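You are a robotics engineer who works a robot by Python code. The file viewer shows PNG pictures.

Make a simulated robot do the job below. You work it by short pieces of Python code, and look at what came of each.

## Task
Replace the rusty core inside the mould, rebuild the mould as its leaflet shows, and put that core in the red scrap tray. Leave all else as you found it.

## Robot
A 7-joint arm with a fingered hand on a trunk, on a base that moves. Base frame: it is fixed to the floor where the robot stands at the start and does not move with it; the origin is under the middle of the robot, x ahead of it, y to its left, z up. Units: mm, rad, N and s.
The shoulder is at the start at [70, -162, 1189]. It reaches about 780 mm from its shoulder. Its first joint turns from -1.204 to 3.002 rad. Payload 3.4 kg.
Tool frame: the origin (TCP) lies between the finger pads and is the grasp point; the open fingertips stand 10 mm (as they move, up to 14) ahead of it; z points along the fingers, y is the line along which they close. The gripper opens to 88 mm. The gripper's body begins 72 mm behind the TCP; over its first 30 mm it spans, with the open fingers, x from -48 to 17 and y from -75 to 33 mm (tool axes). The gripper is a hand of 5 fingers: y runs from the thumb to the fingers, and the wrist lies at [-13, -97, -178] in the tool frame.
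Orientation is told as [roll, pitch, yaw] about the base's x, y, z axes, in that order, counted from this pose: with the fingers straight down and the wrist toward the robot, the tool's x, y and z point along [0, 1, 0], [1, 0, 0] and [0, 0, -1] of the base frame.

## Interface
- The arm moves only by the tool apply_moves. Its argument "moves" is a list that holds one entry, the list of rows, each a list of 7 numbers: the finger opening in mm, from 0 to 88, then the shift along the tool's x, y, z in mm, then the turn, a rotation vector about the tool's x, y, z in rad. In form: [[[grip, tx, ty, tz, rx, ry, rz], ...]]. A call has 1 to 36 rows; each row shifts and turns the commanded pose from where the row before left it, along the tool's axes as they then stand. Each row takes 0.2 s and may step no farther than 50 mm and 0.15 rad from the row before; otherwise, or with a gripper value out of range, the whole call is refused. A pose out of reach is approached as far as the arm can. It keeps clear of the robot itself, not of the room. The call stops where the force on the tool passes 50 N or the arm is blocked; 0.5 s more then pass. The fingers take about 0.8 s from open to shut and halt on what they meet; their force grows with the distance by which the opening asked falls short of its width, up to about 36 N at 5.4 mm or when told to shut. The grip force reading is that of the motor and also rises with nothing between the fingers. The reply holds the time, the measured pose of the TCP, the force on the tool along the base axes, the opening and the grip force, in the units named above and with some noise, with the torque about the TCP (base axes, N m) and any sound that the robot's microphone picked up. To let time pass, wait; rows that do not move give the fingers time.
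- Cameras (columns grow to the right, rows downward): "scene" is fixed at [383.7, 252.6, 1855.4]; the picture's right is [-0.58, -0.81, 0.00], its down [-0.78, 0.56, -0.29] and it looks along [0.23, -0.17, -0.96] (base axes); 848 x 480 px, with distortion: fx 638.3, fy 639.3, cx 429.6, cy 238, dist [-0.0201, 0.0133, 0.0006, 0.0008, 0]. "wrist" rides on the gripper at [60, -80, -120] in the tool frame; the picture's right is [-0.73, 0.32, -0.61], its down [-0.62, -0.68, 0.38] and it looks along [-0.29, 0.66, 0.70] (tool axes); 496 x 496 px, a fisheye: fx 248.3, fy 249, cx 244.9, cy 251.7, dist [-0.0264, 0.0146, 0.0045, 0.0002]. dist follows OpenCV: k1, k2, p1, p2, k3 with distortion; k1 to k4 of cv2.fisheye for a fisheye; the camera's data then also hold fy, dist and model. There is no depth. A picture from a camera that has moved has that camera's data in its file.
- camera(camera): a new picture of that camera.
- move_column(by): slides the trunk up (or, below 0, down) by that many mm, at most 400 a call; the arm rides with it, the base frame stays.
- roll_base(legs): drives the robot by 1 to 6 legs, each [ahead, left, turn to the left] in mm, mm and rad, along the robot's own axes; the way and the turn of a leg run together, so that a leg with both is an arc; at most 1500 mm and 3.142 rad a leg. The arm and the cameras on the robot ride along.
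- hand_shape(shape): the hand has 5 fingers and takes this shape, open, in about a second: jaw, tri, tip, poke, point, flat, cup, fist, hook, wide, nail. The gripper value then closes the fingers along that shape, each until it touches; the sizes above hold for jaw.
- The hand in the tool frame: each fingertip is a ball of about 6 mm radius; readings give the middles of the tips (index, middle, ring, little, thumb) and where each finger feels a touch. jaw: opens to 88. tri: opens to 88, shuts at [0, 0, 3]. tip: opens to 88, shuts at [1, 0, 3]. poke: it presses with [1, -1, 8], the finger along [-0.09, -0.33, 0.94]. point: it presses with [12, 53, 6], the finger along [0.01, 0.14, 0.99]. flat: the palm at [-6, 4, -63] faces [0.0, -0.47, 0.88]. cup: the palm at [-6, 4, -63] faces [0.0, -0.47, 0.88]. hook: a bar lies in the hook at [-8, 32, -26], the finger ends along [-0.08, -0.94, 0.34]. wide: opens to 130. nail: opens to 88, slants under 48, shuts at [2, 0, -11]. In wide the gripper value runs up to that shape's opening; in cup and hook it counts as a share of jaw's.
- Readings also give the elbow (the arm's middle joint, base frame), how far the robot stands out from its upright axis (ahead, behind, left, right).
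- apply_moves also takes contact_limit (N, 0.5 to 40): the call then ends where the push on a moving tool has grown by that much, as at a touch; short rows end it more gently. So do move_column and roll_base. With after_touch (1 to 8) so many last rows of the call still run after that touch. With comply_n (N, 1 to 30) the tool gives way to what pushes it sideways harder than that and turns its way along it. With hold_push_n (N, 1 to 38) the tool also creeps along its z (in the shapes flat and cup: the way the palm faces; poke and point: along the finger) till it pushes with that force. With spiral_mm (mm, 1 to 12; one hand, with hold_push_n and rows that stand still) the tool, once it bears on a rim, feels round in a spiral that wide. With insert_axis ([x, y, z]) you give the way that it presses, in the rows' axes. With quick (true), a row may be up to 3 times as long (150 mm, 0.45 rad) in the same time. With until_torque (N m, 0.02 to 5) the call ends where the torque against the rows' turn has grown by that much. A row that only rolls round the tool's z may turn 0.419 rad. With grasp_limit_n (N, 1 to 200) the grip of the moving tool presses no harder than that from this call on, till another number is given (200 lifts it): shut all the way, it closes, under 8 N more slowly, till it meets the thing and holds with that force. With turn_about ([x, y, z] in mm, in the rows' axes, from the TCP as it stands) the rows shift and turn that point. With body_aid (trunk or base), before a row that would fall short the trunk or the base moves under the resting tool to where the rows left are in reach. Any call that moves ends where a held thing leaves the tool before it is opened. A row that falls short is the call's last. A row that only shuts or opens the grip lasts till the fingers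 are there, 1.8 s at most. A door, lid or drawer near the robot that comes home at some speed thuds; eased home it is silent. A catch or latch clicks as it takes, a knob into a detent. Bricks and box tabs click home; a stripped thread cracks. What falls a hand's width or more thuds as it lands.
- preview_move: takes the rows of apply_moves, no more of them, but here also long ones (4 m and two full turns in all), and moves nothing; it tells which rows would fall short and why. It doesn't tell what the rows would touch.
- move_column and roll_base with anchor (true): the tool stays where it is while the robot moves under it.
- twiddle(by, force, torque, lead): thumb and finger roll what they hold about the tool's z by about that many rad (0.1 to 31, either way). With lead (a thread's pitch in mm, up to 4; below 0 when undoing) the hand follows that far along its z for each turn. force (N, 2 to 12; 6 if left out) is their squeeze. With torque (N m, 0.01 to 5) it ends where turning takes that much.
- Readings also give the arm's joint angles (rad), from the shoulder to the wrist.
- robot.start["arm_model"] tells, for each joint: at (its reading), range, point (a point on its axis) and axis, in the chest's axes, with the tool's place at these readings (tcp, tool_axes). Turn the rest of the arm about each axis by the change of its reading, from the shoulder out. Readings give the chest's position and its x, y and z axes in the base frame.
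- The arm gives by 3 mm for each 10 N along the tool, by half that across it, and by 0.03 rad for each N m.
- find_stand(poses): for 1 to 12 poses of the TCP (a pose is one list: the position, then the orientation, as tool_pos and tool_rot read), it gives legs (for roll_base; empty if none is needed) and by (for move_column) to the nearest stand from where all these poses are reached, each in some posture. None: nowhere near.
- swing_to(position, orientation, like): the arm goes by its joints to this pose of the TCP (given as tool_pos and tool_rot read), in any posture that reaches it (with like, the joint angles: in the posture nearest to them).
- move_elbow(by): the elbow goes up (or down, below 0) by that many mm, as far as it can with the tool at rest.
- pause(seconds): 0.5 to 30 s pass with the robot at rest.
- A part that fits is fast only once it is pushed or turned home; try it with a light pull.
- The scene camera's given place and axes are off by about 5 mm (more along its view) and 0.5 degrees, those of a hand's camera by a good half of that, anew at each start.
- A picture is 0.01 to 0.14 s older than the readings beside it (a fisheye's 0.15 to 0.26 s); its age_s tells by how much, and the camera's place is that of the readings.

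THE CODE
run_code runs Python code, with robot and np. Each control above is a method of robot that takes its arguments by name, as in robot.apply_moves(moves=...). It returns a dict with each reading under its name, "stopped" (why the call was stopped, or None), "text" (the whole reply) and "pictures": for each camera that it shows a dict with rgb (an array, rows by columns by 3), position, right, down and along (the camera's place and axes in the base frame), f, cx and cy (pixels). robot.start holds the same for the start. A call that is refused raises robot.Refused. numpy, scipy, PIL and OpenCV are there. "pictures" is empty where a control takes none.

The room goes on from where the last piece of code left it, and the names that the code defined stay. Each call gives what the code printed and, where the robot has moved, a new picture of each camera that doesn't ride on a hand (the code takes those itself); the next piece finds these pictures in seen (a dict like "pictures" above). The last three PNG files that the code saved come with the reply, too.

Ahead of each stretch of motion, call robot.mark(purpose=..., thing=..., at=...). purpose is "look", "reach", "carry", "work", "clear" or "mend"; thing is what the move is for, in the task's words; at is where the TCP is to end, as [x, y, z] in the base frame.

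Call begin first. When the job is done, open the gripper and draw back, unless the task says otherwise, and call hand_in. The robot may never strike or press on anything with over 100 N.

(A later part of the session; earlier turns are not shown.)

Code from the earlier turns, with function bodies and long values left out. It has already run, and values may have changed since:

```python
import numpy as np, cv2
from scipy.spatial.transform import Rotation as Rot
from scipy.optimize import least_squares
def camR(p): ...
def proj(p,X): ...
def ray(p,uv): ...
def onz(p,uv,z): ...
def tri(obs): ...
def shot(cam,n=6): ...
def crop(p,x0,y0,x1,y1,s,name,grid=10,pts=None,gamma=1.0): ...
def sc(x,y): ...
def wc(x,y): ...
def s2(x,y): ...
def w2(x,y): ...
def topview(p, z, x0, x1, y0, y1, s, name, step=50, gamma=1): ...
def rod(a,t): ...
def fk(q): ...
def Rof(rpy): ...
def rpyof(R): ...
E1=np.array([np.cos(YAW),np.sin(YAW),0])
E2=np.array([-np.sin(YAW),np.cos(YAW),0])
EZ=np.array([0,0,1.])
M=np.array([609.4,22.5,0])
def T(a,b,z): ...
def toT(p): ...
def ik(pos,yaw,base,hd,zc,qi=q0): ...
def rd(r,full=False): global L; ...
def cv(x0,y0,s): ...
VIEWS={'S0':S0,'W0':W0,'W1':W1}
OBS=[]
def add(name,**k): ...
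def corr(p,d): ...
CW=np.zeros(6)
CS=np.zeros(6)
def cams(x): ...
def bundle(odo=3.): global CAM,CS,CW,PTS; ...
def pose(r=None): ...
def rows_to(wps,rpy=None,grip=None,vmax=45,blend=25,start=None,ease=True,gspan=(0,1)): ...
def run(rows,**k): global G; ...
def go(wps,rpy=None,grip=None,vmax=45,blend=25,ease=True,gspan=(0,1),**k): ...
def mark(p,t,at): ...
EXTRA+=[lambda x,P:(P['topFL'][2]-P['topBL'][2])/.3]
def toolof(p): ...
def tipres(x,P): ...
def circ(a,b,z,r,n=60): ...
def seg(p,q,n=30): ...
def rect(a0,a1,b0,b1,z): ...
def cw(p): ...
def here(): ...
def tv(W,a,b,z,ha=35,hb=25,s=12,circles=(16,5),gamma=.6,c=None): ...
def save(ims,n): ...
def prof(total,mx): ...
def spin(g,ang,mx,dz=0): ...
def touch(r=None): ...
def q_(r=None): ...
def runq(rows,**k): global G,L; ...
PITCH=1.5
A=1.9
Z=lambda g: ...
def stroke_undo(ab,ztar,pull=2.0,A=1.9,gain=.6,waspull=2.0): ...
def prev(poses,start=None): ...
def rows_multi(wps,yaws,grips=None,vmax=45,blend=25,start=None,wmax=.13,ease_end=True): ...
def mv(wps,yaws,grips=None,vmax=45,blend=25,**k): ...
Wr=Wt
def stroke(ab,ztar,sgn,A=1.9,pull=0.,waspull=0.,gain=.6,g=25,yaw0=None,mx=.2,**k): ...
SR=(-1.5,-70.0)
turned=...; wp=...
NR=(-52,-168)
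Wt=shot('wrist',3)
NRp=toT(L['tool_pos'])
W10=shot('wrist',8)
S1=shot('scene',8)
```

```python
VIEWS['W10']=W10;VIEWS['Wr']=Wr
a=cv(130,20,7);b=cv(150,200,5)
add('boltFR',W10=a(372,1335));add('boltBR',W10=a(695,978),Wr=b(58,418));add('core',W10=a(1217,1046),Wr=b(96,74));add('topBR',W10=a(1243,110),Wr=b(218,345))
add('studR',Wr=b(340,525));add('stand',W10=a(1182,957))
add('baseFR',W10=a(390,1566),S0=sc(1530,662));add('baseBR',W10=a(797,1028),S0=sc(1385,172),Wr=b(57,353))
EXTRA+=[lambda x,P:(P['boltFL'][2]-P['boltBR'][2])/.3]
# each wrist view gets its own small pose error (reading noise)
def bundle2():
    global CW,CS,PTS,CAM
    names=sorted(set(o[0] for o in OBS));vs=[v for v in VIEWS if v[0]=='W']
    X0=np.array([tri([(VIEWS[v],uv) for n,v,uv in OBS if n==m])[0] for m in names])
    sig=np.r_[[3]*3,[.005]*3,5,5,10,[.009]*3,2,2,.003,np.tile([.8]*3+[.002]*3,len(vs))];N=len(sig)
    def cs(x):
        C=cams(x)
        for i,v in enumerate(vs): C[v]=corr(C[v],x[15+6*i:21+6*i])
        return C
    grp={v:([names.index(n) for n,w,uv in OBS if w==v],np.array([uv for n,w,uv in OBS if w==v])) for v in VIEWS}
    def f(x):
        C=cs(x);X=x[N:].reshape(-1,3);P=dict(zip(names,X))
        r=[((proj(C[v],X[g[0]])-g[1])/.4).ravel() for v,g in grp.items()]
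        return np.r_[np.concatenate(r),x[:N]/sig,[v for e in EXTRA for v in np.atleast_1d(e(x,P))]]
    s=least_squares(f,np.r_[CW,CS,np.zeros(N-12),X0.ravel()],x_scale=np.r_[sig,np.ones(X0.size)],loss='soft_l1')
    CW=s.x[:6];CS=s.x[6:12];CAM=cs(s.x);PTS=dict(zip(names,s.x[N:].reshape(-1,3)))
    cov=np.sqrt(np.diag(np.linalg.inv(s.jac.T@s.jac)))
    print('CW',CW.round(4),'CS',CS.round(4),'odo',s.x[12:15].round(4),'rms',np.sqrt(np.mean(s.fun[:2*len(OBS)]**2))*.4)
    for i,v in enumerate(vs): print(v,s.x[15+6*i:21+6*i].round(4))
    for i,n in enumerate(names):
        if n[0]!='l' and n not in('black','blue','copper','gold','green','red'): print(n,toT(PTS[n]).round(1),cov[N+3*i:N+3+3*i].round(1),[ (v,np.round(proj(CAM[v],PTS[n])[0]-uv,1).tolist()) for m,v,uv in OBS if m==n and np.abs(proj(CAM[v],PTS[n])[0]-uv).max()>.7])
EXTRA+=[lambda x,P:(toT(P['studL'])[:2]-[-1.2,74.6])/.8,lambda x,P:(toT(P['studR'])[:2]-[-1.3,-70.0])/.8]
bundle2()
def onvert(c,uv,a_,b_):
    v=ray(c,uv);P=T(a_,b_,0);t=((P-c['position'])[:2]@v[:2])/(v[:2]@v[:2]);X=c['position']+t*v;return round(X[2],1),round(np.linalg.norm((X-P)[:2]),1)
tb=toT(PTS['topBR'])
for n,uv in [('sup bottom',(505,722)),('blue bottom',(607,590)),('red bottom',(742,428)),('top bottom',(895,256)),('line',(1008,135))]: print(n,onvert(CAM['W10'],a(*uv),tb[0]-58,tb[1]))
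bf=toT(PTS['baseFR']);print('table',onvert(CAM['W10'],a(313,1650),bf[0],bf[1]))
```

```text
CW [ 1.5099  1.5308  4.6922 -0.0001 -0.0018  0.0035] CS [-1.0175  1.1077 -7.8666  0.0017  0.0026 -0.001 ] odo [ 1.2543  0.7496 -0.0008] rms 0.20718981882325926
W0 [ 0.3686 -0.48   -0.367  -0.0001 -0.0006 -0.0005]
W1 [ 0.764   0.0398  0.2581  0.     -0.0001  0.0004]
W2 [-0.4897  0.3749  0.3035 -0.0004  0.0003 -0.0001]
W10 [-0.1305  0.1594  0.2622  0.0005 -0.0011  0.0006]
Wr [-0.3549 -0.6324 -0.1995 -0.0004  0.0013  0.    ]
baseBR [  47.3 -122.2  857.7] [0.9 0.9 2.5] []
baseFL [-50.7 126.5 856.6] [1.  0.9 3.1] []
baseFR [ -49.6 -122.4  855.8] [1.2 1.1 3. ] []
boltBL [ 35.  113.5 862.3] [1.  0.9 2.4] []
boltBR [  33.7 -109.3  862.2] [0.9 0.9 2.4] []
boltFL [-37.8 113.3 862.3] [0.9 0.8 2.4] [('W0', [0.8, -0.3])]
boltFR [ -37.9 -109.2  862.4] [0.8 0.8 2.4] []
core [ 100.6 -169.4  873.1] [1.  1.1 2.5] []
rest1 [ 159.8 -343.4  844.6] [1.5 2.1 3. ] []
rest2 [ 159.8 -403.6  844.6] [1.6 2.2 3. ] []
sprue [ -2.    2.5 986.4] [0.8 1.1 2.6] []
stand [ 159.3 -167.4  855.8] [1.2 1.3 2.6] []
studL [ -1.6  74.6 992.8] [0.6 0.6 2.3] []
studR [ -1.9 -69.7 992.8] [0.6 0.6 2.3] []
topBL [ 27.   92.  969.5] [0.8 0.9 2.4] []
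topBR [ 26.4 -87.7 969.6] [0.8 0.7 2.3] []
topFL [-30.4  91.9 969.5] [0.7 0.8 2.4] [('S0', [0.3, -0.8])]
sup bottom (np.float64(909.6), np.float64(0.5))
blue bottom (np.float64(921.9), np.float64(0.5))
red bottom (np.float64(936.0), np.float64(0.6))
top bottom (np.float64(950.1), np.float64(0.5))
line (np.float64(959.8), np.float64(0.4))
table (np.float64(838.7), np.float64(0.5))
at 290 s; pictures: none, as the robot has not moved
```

```python
YM=-0.396;PC=(-1.7,2.3)
mark('clear','right nut of the mould',T(NRp[0],NRp[1],890))
runq([[44,0,0,-0.5,0,0,0],Z(44)])
mark('reach','top plate of the mould',T(PC[0],PC[1]+2,962))
mv([T(NRp[0],NRp[1],900),T(-50,-155,1035),T(PC[0],PC[1]+2,1035),T(PC[0],PC[1]+2,1005)],[YM]*4,[44,50,80,80],blend=[20,60,25])
rd(robot.hand_shape(shape='jaw'));G=88;print(L['fingertips'])
W11=shot('wrist',6)
mod=rect(-30.7,27.3,-87.7,92.3,969.6)+circ(-1.6,74.6,992.8,4)+circ(-1.9,-69.7,992.8,4)+circ(-1.7,2.3,980,28)
crop(W11,60,150,400,450,5,'a.png',gamma=.7,grid=20,pts=proj(cw(W11),mod));print(toT(toolof(W11)[0]),rpyof(toolof(W11)[1]))
prev([(T(-2,4,1040),YM),(T(-45,292,1030),YM),(T(-45,292,853),YM),(T(50,262,1000),YM),(T(50,262,853),YM)])
```

```text
t 291.9 [ -52.7 -166.8  854. ] [0.002, -0.003, -0.394] F [0.8, 0.4, -0.7] tq [0.01, -0.03, 0.02] w 44.0 gf 0.1 None None
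t 294.3 [   1.8    2.5 1004.5] [0.001, 0.0, -0.395] F [0.4, -0.3, -0.7] tq [0.01, 0.03, -0.01] w 79.5 gf 0.0 None None
t 295.2 T [   1.7    2.2 1004.1] rot [0.001, 0.0, -0.395] F [0.5, 1.0, 0.5] tq [-0.02, 0.0, -0.02] w 78.9 gf 0.1 stop None
[[5.1, 45.6, 3.1], [-8.0, 44.0, 2.7], [-24.4, 43.3, 1.6], [-37.3, 38.4, -12.7], [-0.2, -49.5, 1.2]]
[   0.08513546    1.85656151 1003.78128641] [ 0.00391637  0.00105899 -0.39178802]
every row is in reach
at 295 s; pictures: scene, a.png
```

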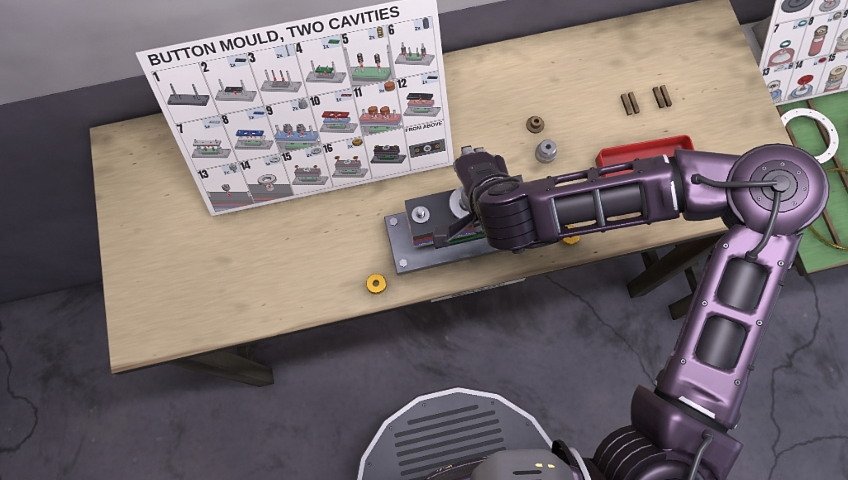

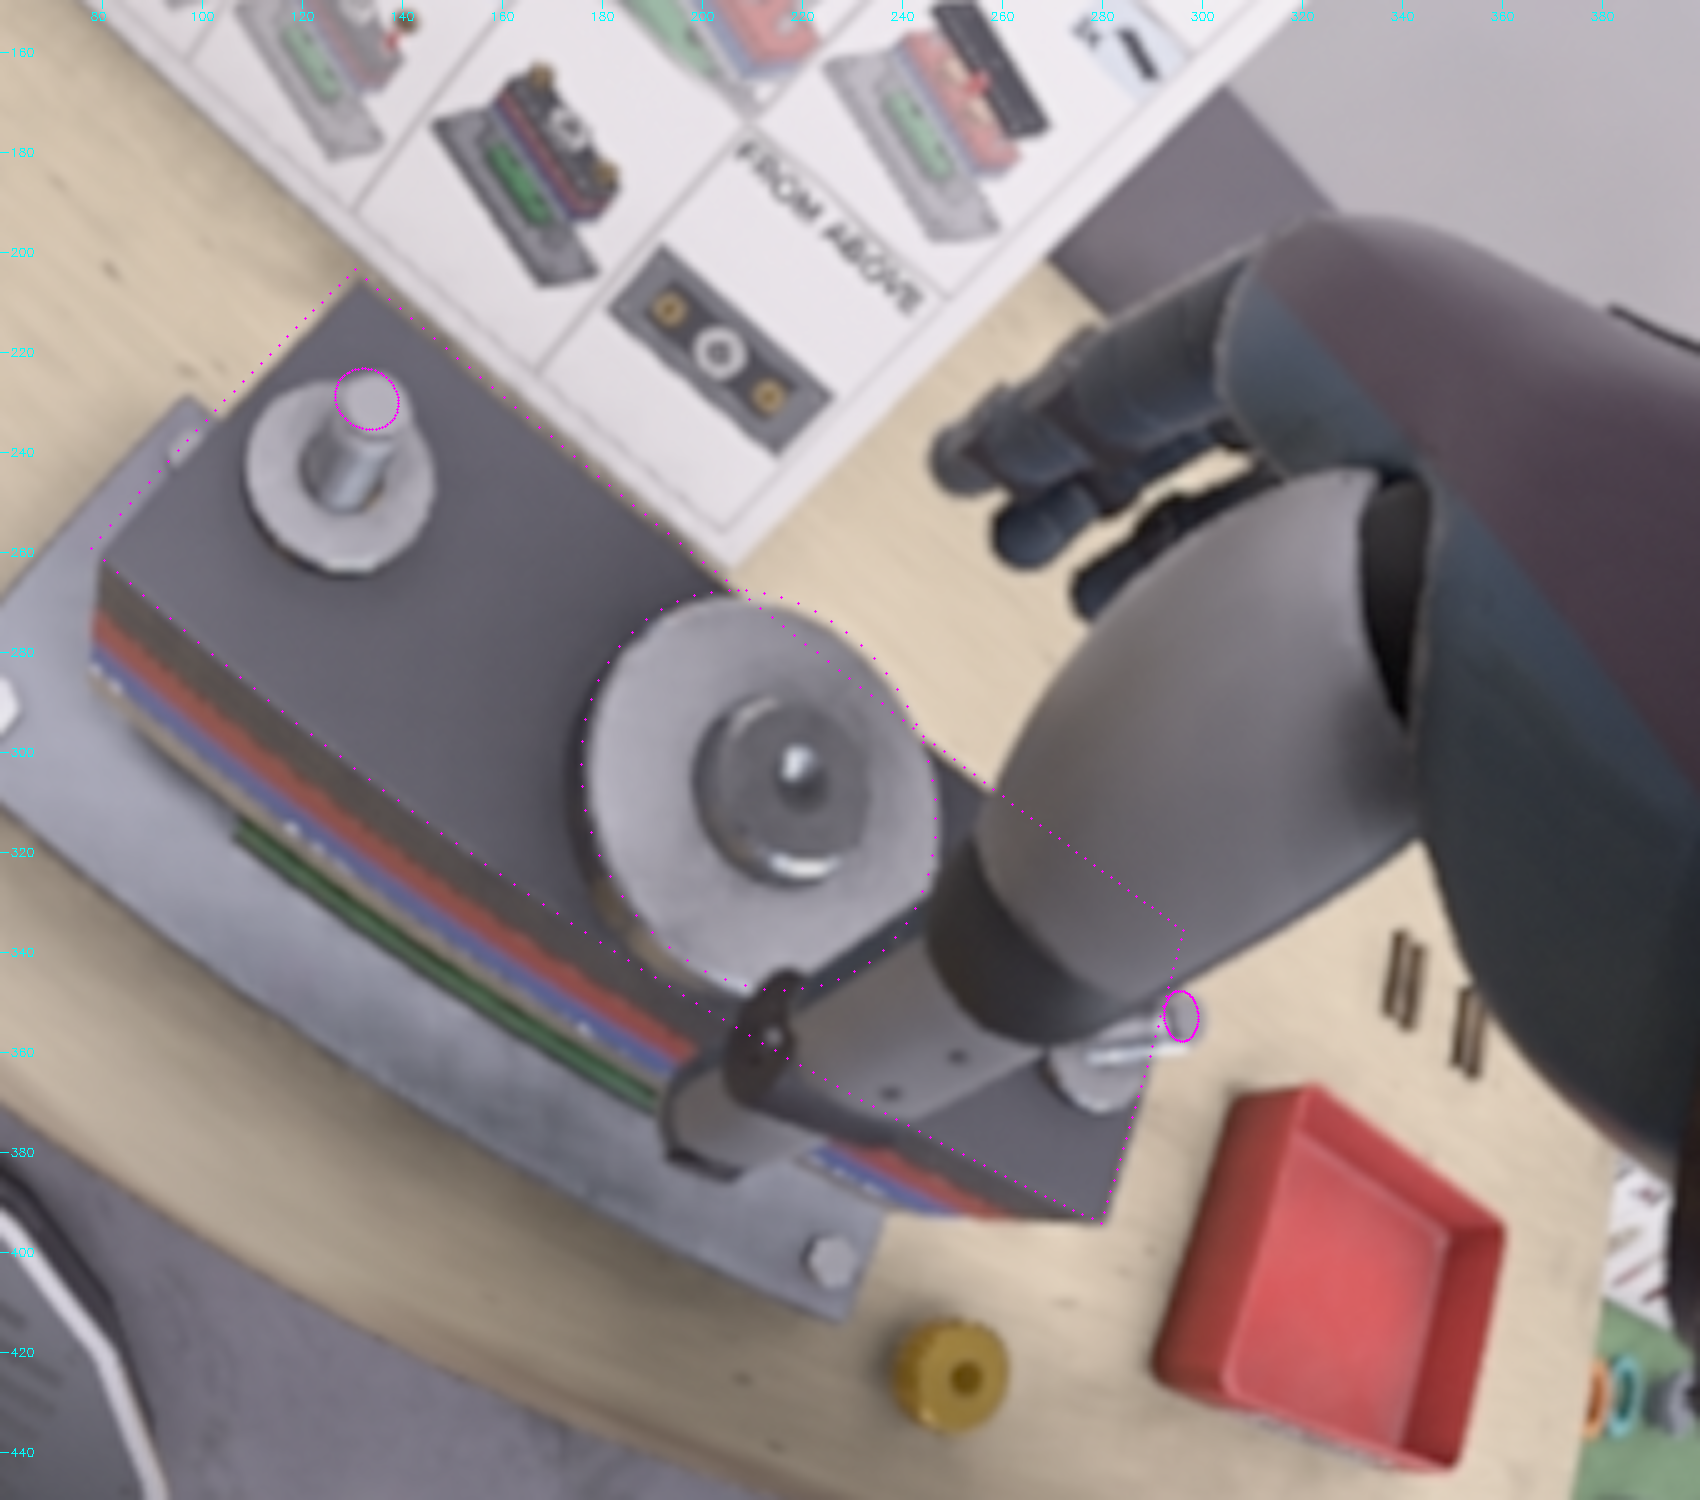

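```python
def est(W):
    p,R=toolof(W);p2,R2=pose()
    return (p+p2)/2,R@Rot.from_rotvec(Rot.from_matrix(R.T@R2).as_rotvec()/2).as_matrix()
G=80
rows=rows_multi([T(-1.9,4,985),T(-1.9,4,962)],[YM,YM],[76,74],vmax=16,start=est(W11))
runq(rows+[Z(45),Z(45)],grasp_limit_n=25);print(L['fingertips'])
W12=shot('wrist',6);r12=L
crop(W12,100,150,400,450,5,'a.png',gamma=.7,grid=20,pts=proj(cw(W12),mod));print(toT(toolof(W12)[0]),rpyof(toolof(W12)[1]))
```

```text
t 298.0 [ -1.7   7.5 962.7] [-0.006, 0.003, -0.402] F [0.94, -0.57, 0.11] tq [0.0, -0.02, 0.05] w 46.3 gf 21.1 [[4.5, 29.6, 3.5], [-9.4, 28.9, 3.1], [-23.2, 28.2, 0.5], None, [-0.3, -29.1, 2.5]] None
[[4.9, 32.2, 3.0], [-8.5, 33.3, 2.9], [-23.5, 33.2, -0.6], [-36.4, 33.0, -10.3], [-0.5, -31.1, 3.3]]
[ -3.02605841   7.65473256 961.46374528] [-0.00347157  0.00181837 -0.39908689]
at 298 s; pictures: scene, a.png
```

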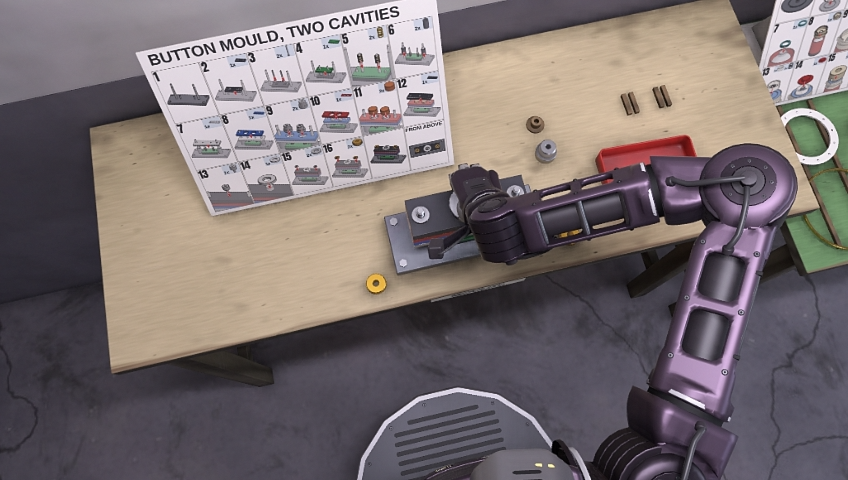

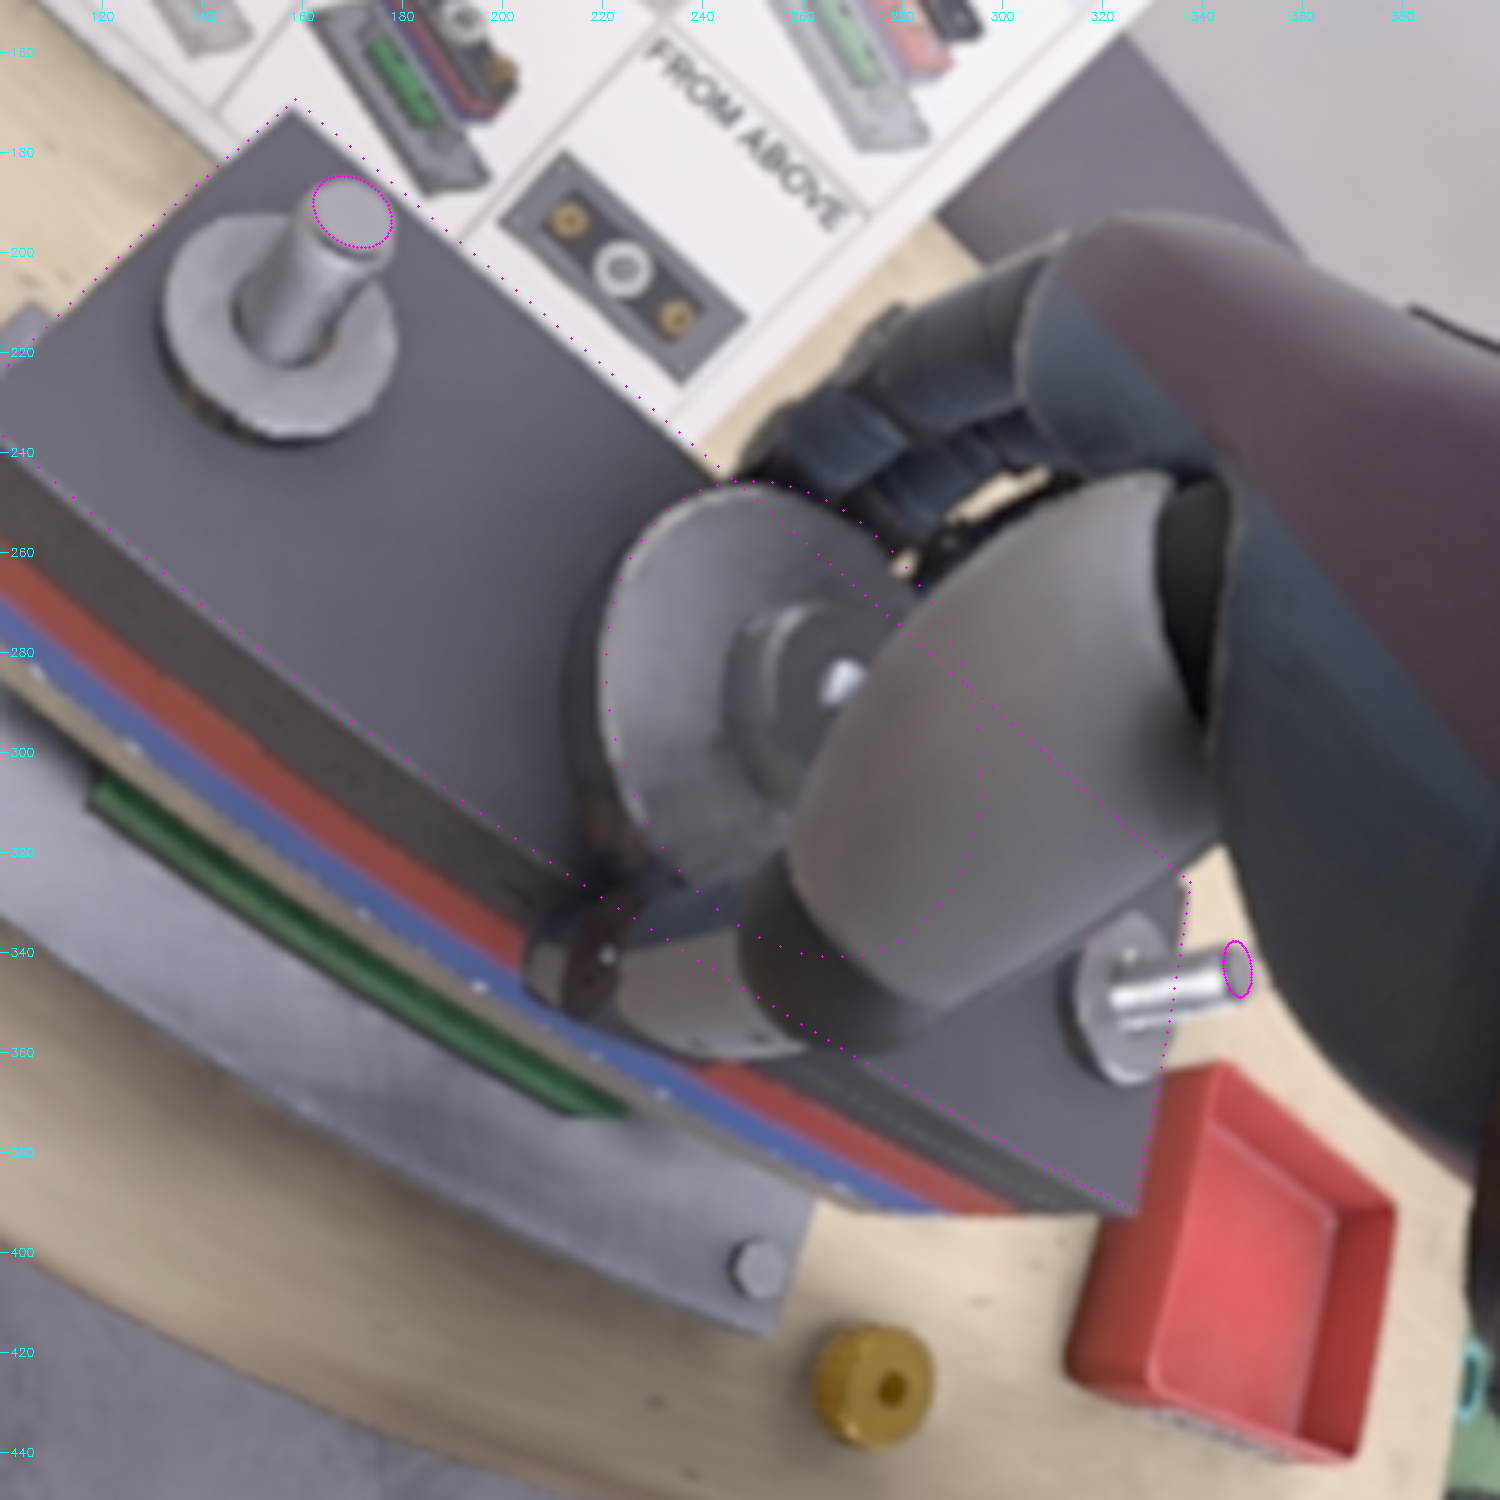

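```python
TPl=(-45,292)
mark('carry','top plate of the mould',T(*TPl,854))
runq([[42,0,0,-2,0,0,0],[42,0,0,-4,0,0,0],[42,0,0,-5,0,0,0],[42,0,0,-4,0,0,0]])
W13=shot('wrist',4)
crop(W13,80,150,400,450,4,'a.png',gamma=.7,grid=20);
```

```text
t 299.3 [ -0.1   6.8 973.9] [-0.006, 0.004, -0.402] F [0.5, -0.1, -8.2] tq [0.02, 0.01, -0.03] w 46.3 gf 24.3 [[5.9, 28.8, 4.1], [-9.3, 27.8, 4.0], [-22.7, 27.9, -0.7], None, [0.3, -29.8, 2.7]] None
at 299 s; pictures: scene, a.png
```

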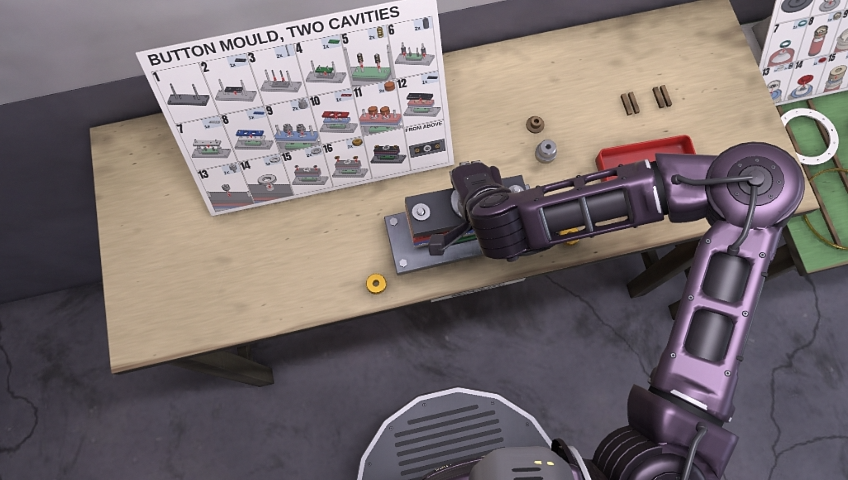

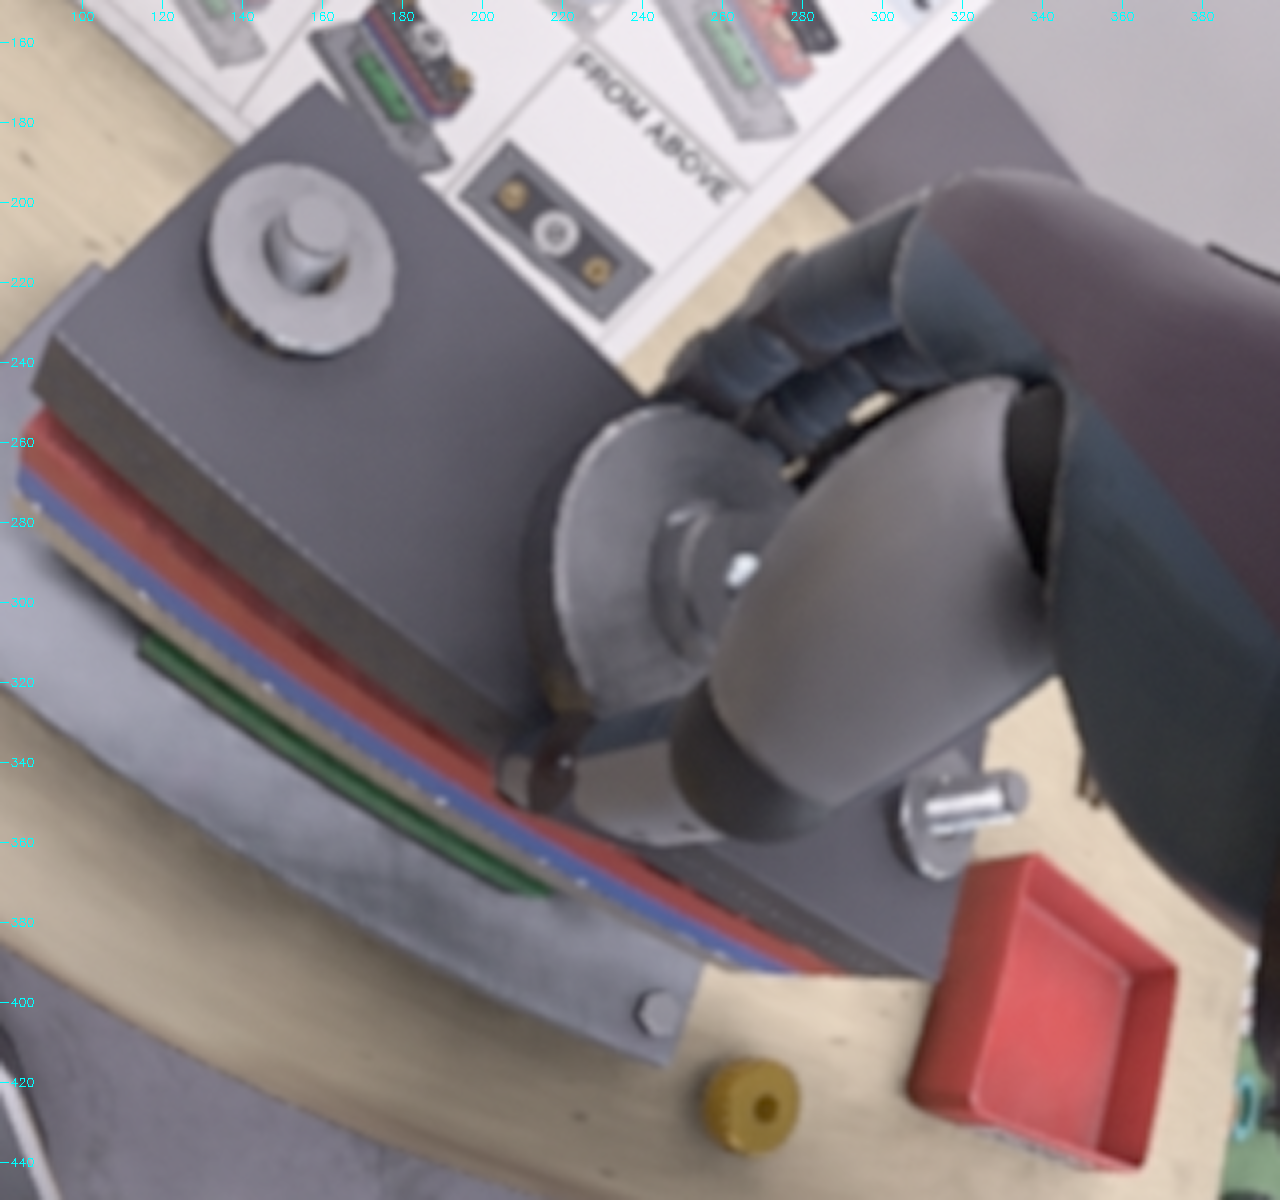

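```python
def fitpose(c,model,uvs,x0=None,sig=None):
    model=np.array(model,float);uvs=np.array(uvs,float)
    def W(x): 
        Q=Rot.from_rotvec(x[3:]).apply(model)+x[:3]; return M+Q[:,:1]*E1+Q[:,1:2]*E2+Q[:,2:]*EZ
    x0=np.array(x0,float);sig=np.array(sig if sig is not None else [20,20,20,.2,.2,.2])
    s=least_squares(lambda x:np.r_[((proj(c,W(x))-uvs)/.4).ravel(),(x-x0)/sig],x0)
    return s.x,np.sqrt(np.diag(np.linalg.inv(s.jac.T@s.jac))),(proj(c,W(s.x))-uvs).round(1)
a=cv(80,150,4);b=cv(100,150,5)
HW,HL=28.7,89.8
x,sd,e=fitpose(cw(W13),[(HW,HL,0),(-HW,HL,0),(-HW,-HL,0),(-HW,HL,-20)],[a(320,81),a(57,330),a(942,979),a(33,388)],[-1.7,2.3,980,0,0,0]);print(x.round(3),sd.round(3),e.tolist())
print(toT(toolof(W13)[0]),L['fingertips'])
S=shot('scene',5);crop(S,375,165,555,285,8,'a.png')
crop(W13,200,280,350,410,9,'b.png',gamma=.6);
```

```text
[ -1.955  -0.365 977.17    0.068   0.     -0.003] [0.248 0.21  0.329 0.007 0.011 0.003] [[0.1, -0.0], [-0.3, -0.3], [-0.1, -0.1], [0.2, 0.4]]
[ -1.47074307   5.56353295 972.9294822 ] [[6.1, 28.6, 3.6], [-8.7, 30.0, 4.0], [-23.0, 31.1, 0.6], [-35.8, 34.7, -10.2], [-0.5, -31.1, 3.3]]
at 299 s; pictures: a.png, b.png
```

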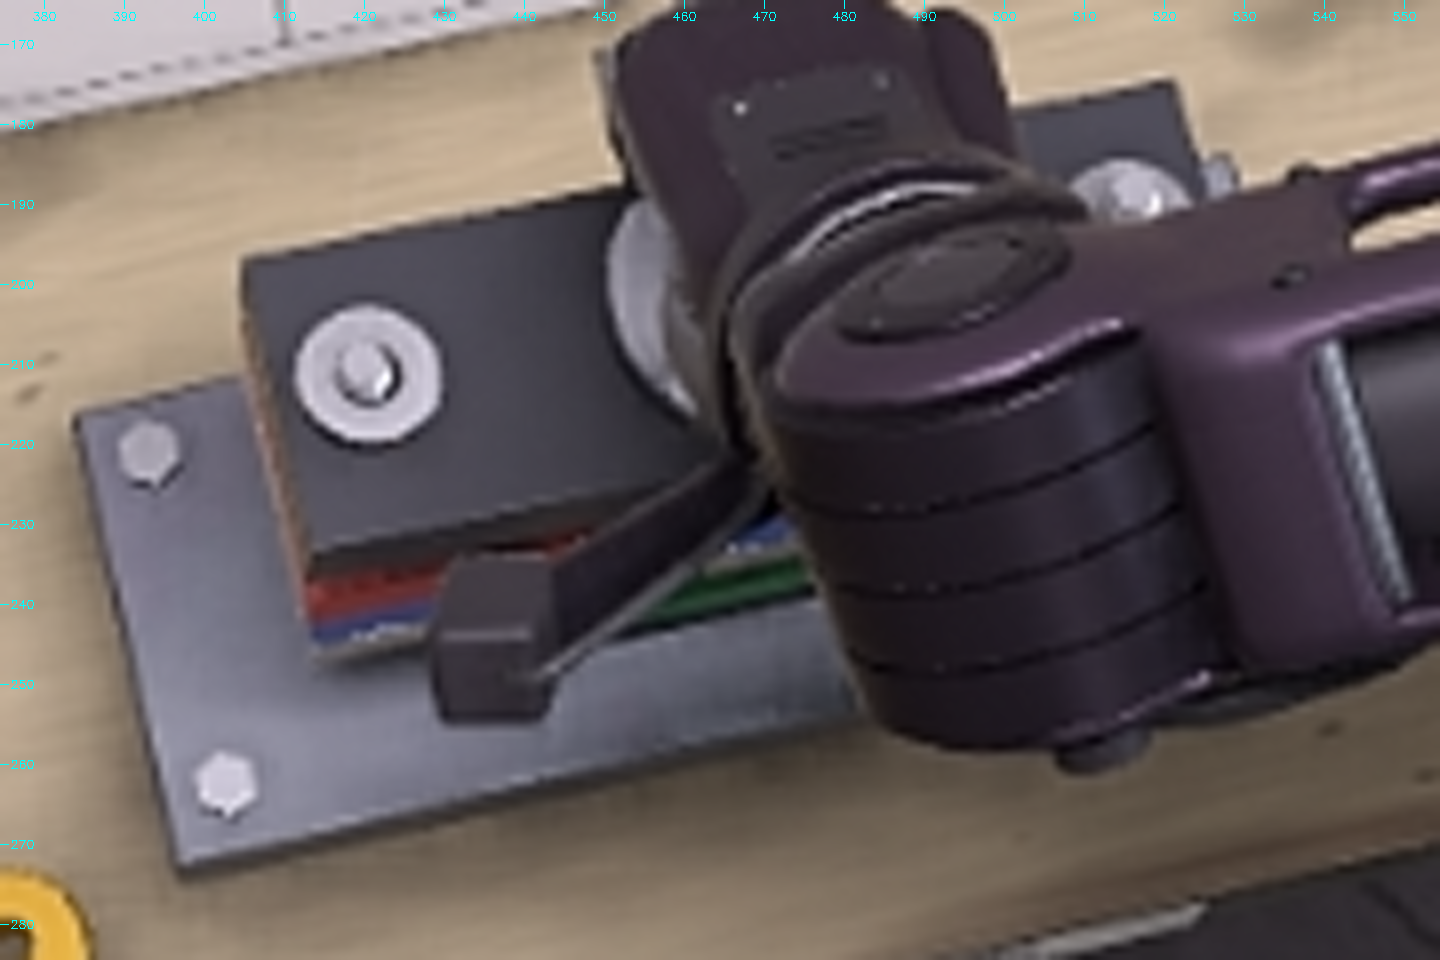

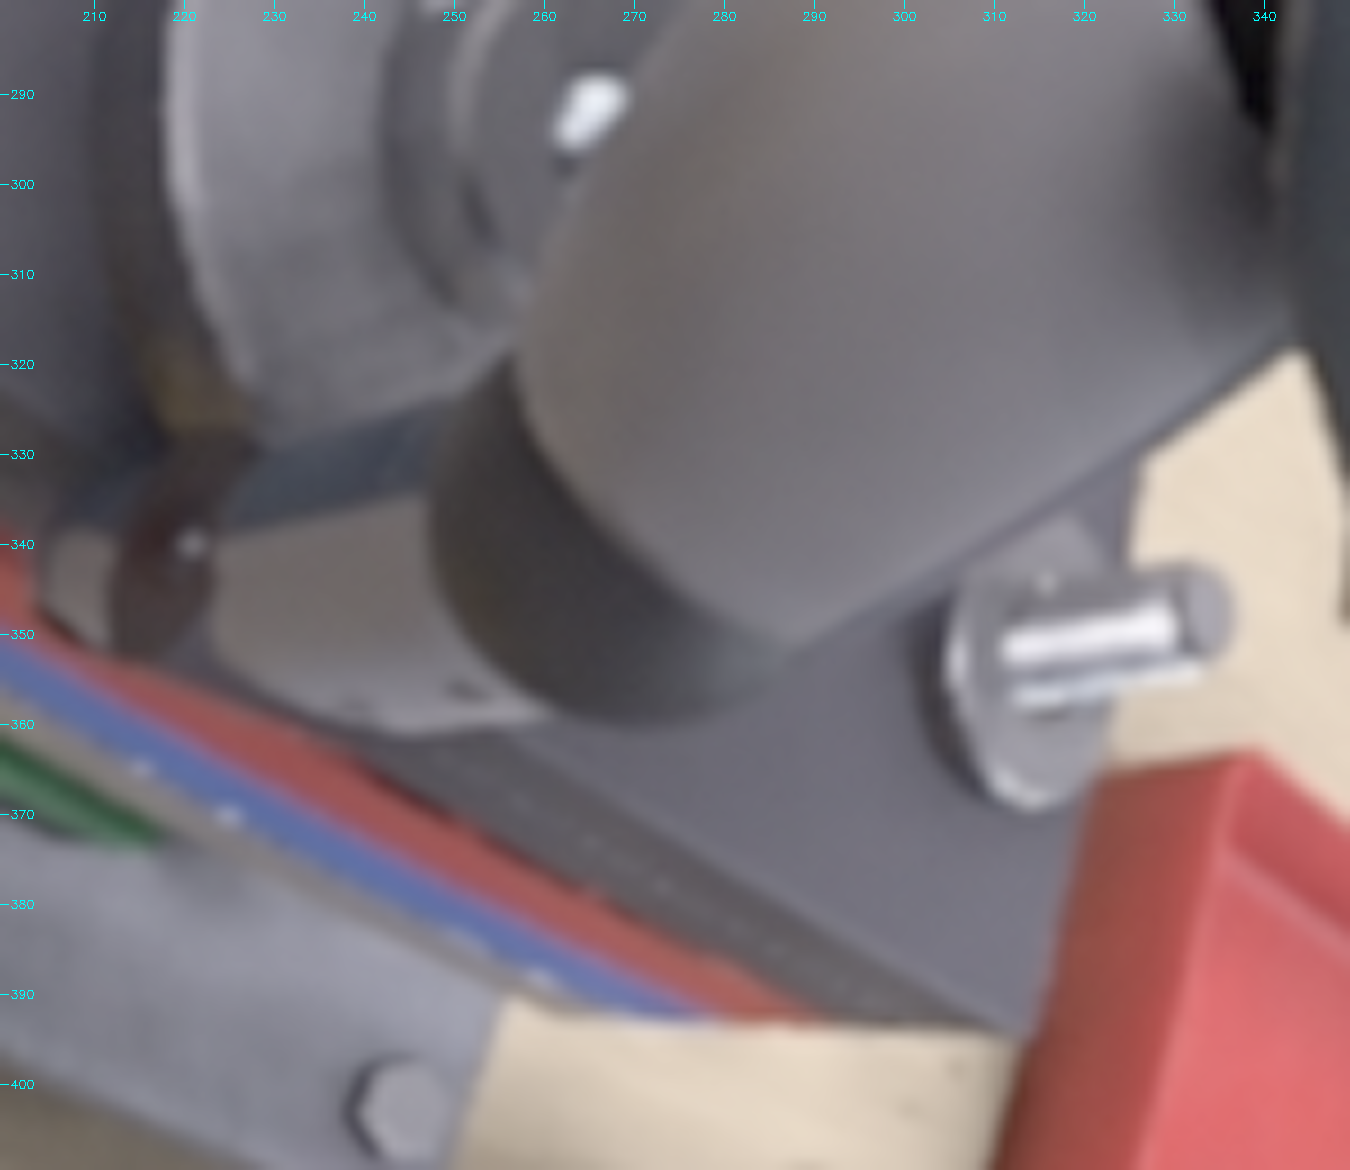

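```python
rd(robot.pause(seconds=1.0));print(L['fingertips'])
W14=shot('wrist',4)
d=np.abs(W14['rgb']-W13['rgb']).mean(2)
i1=crop(W13,80,150,400,450,3,None,gamma=.7,grid=0);i2=crop(W14,80,150,400,450,3,None,gamma=.7,grid=0)
save([i1,i2],'a.png')
g1=cv2.cvtColor(W13['rgb'].astype(np.uint8),cv2.COLOR_RGB2GRAY);g2=cv2.cvtColor(W14['rgb'].astype(np.uint8),cv2.COLOR_RGB2GRAY)
p0=np.float32([[160,170],[94,232],[315,394],[136,215],[266,292]]).reshape(-1,1,2)
print((cv2.calcOpticalFlowPyrLK(g1,g2,p0,None,winSize=(11,11))[0]-p0).reshape(-1,2).round(2))
```

```text
t 300.3 T [  0.3   6.9 974.4] rot [-0.004, 0.004, -0.404] F [1.2, -1.4, -6.6] tq [-0.01, 0.03, -0.01] w 46.6 gf 15.7 stop None
    ['mean force: [1.3, -0.05, -7.74]', 'touch: [[4.7, 26.8, 2.3], [-8.4, 27.3, 4.4], [-22.6, 27.5, 0.3], -, [-0.4, -31.2, 3.1]]']
[[5.6, 28.6, 3.9], [-9.3, 28.7, 4.5], [-23.0, 31.1, 0.6], [-35.4, 32.7, -10.4], [0.1, -31.4, 2.3]]
[[ 0.    0.88]
 [-0.05  1.19]
 [-0.09 -0.7 ]
 [-0.76  0.65]
 [-0.87  0.25]]
at 300 s; pictures: scene, a.png
```

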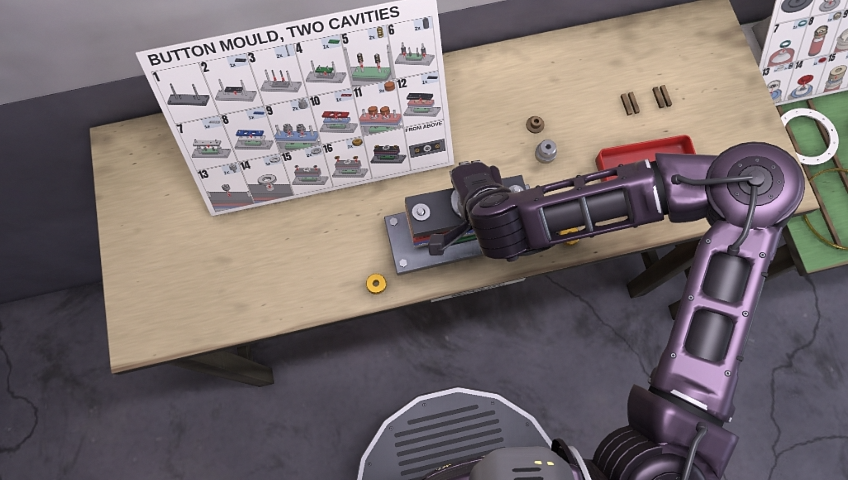

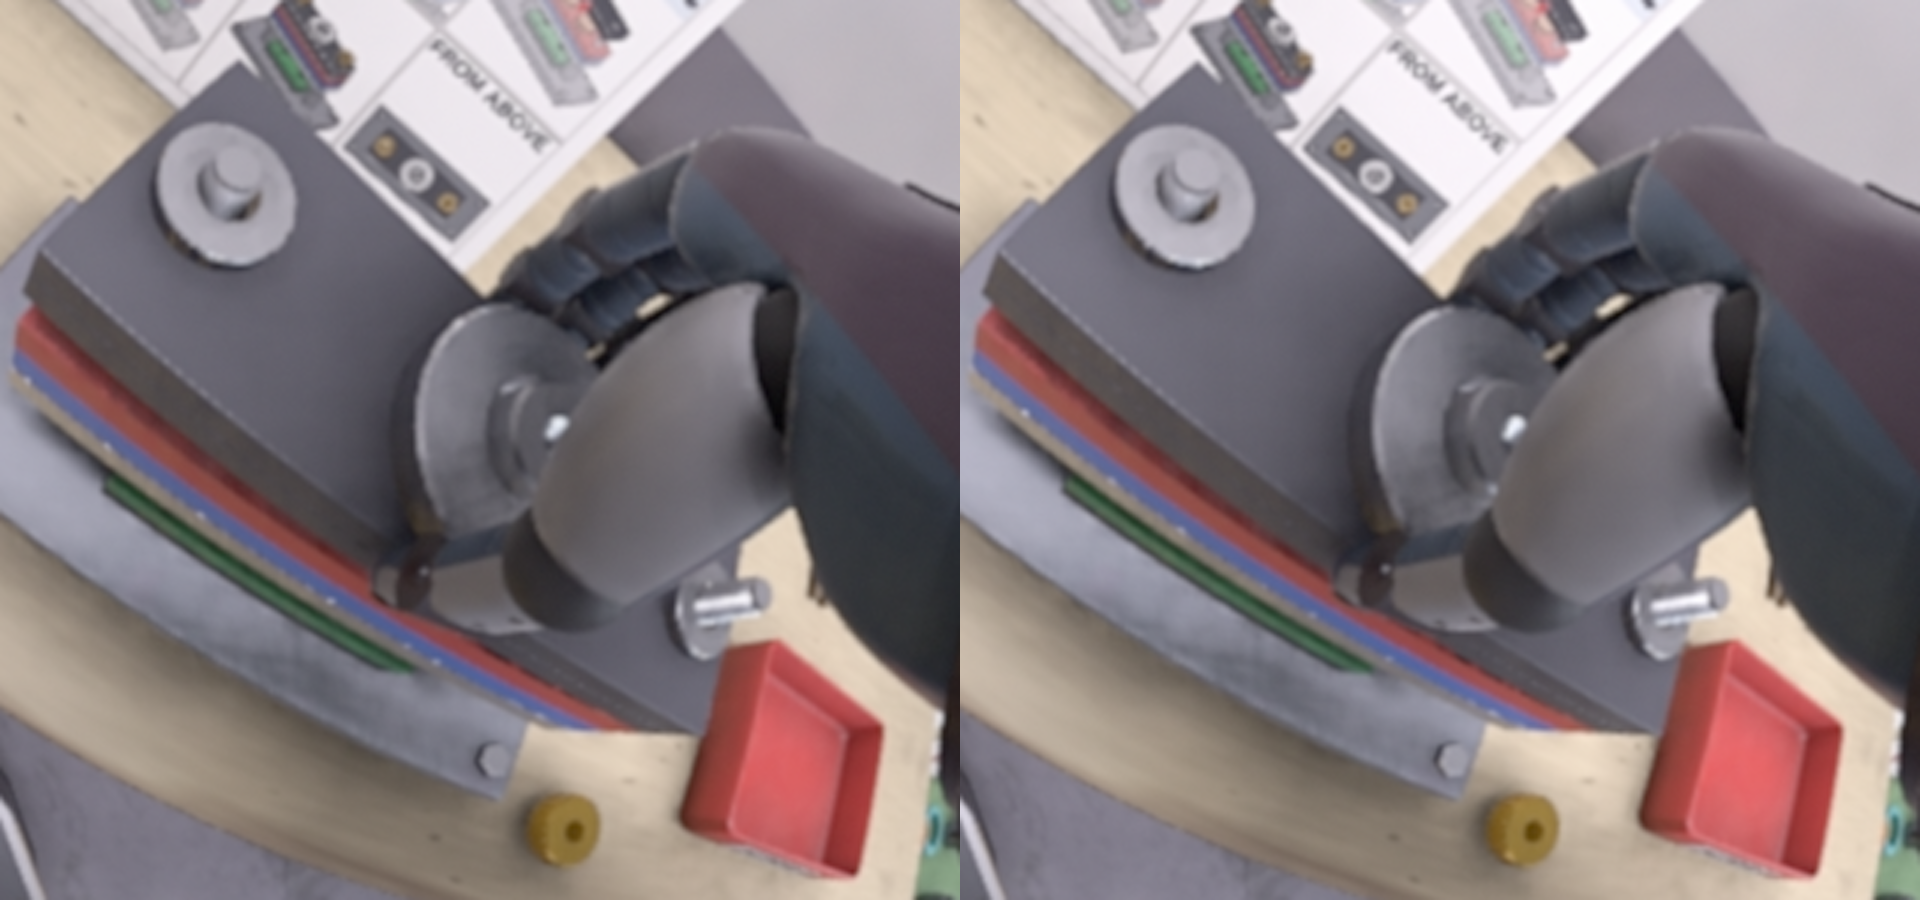

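```python
mark('mend','top plate of the mould',T(-1.9,2,961))
runq([[42,0,0,4,0,0,0],[42,0,0,5,0,0,0],[42,0,0,4,0,0,0],[42,0,0,2,0,0,0],Z(68),[68,-3,0,0,0,0,0],[68,-3,0,0,0,0,0]])
W15=shot('wrist',4)
crop(W15,80,150,400,450,5,'a.png',gamma=.7,grid=20,pts=proj(cw(W15),mod));print(toT(toolof(W15)[0]),rpyof(toolof(W15)[1]))
```

```text
t 302.7 [ -1.7   0.1 963.1] [-0.004, 0.003, -0.404] F [-0.1, 1.0, 0.7] tq [0.0, -0.03, 0.0] w 67.1 gf 0.0 None None
[ -2.77684      1.29318745 962.49936072] [-0.00285051  0.00215545 -0.40021363]
at 303 s; pictures: scene, a.png
```

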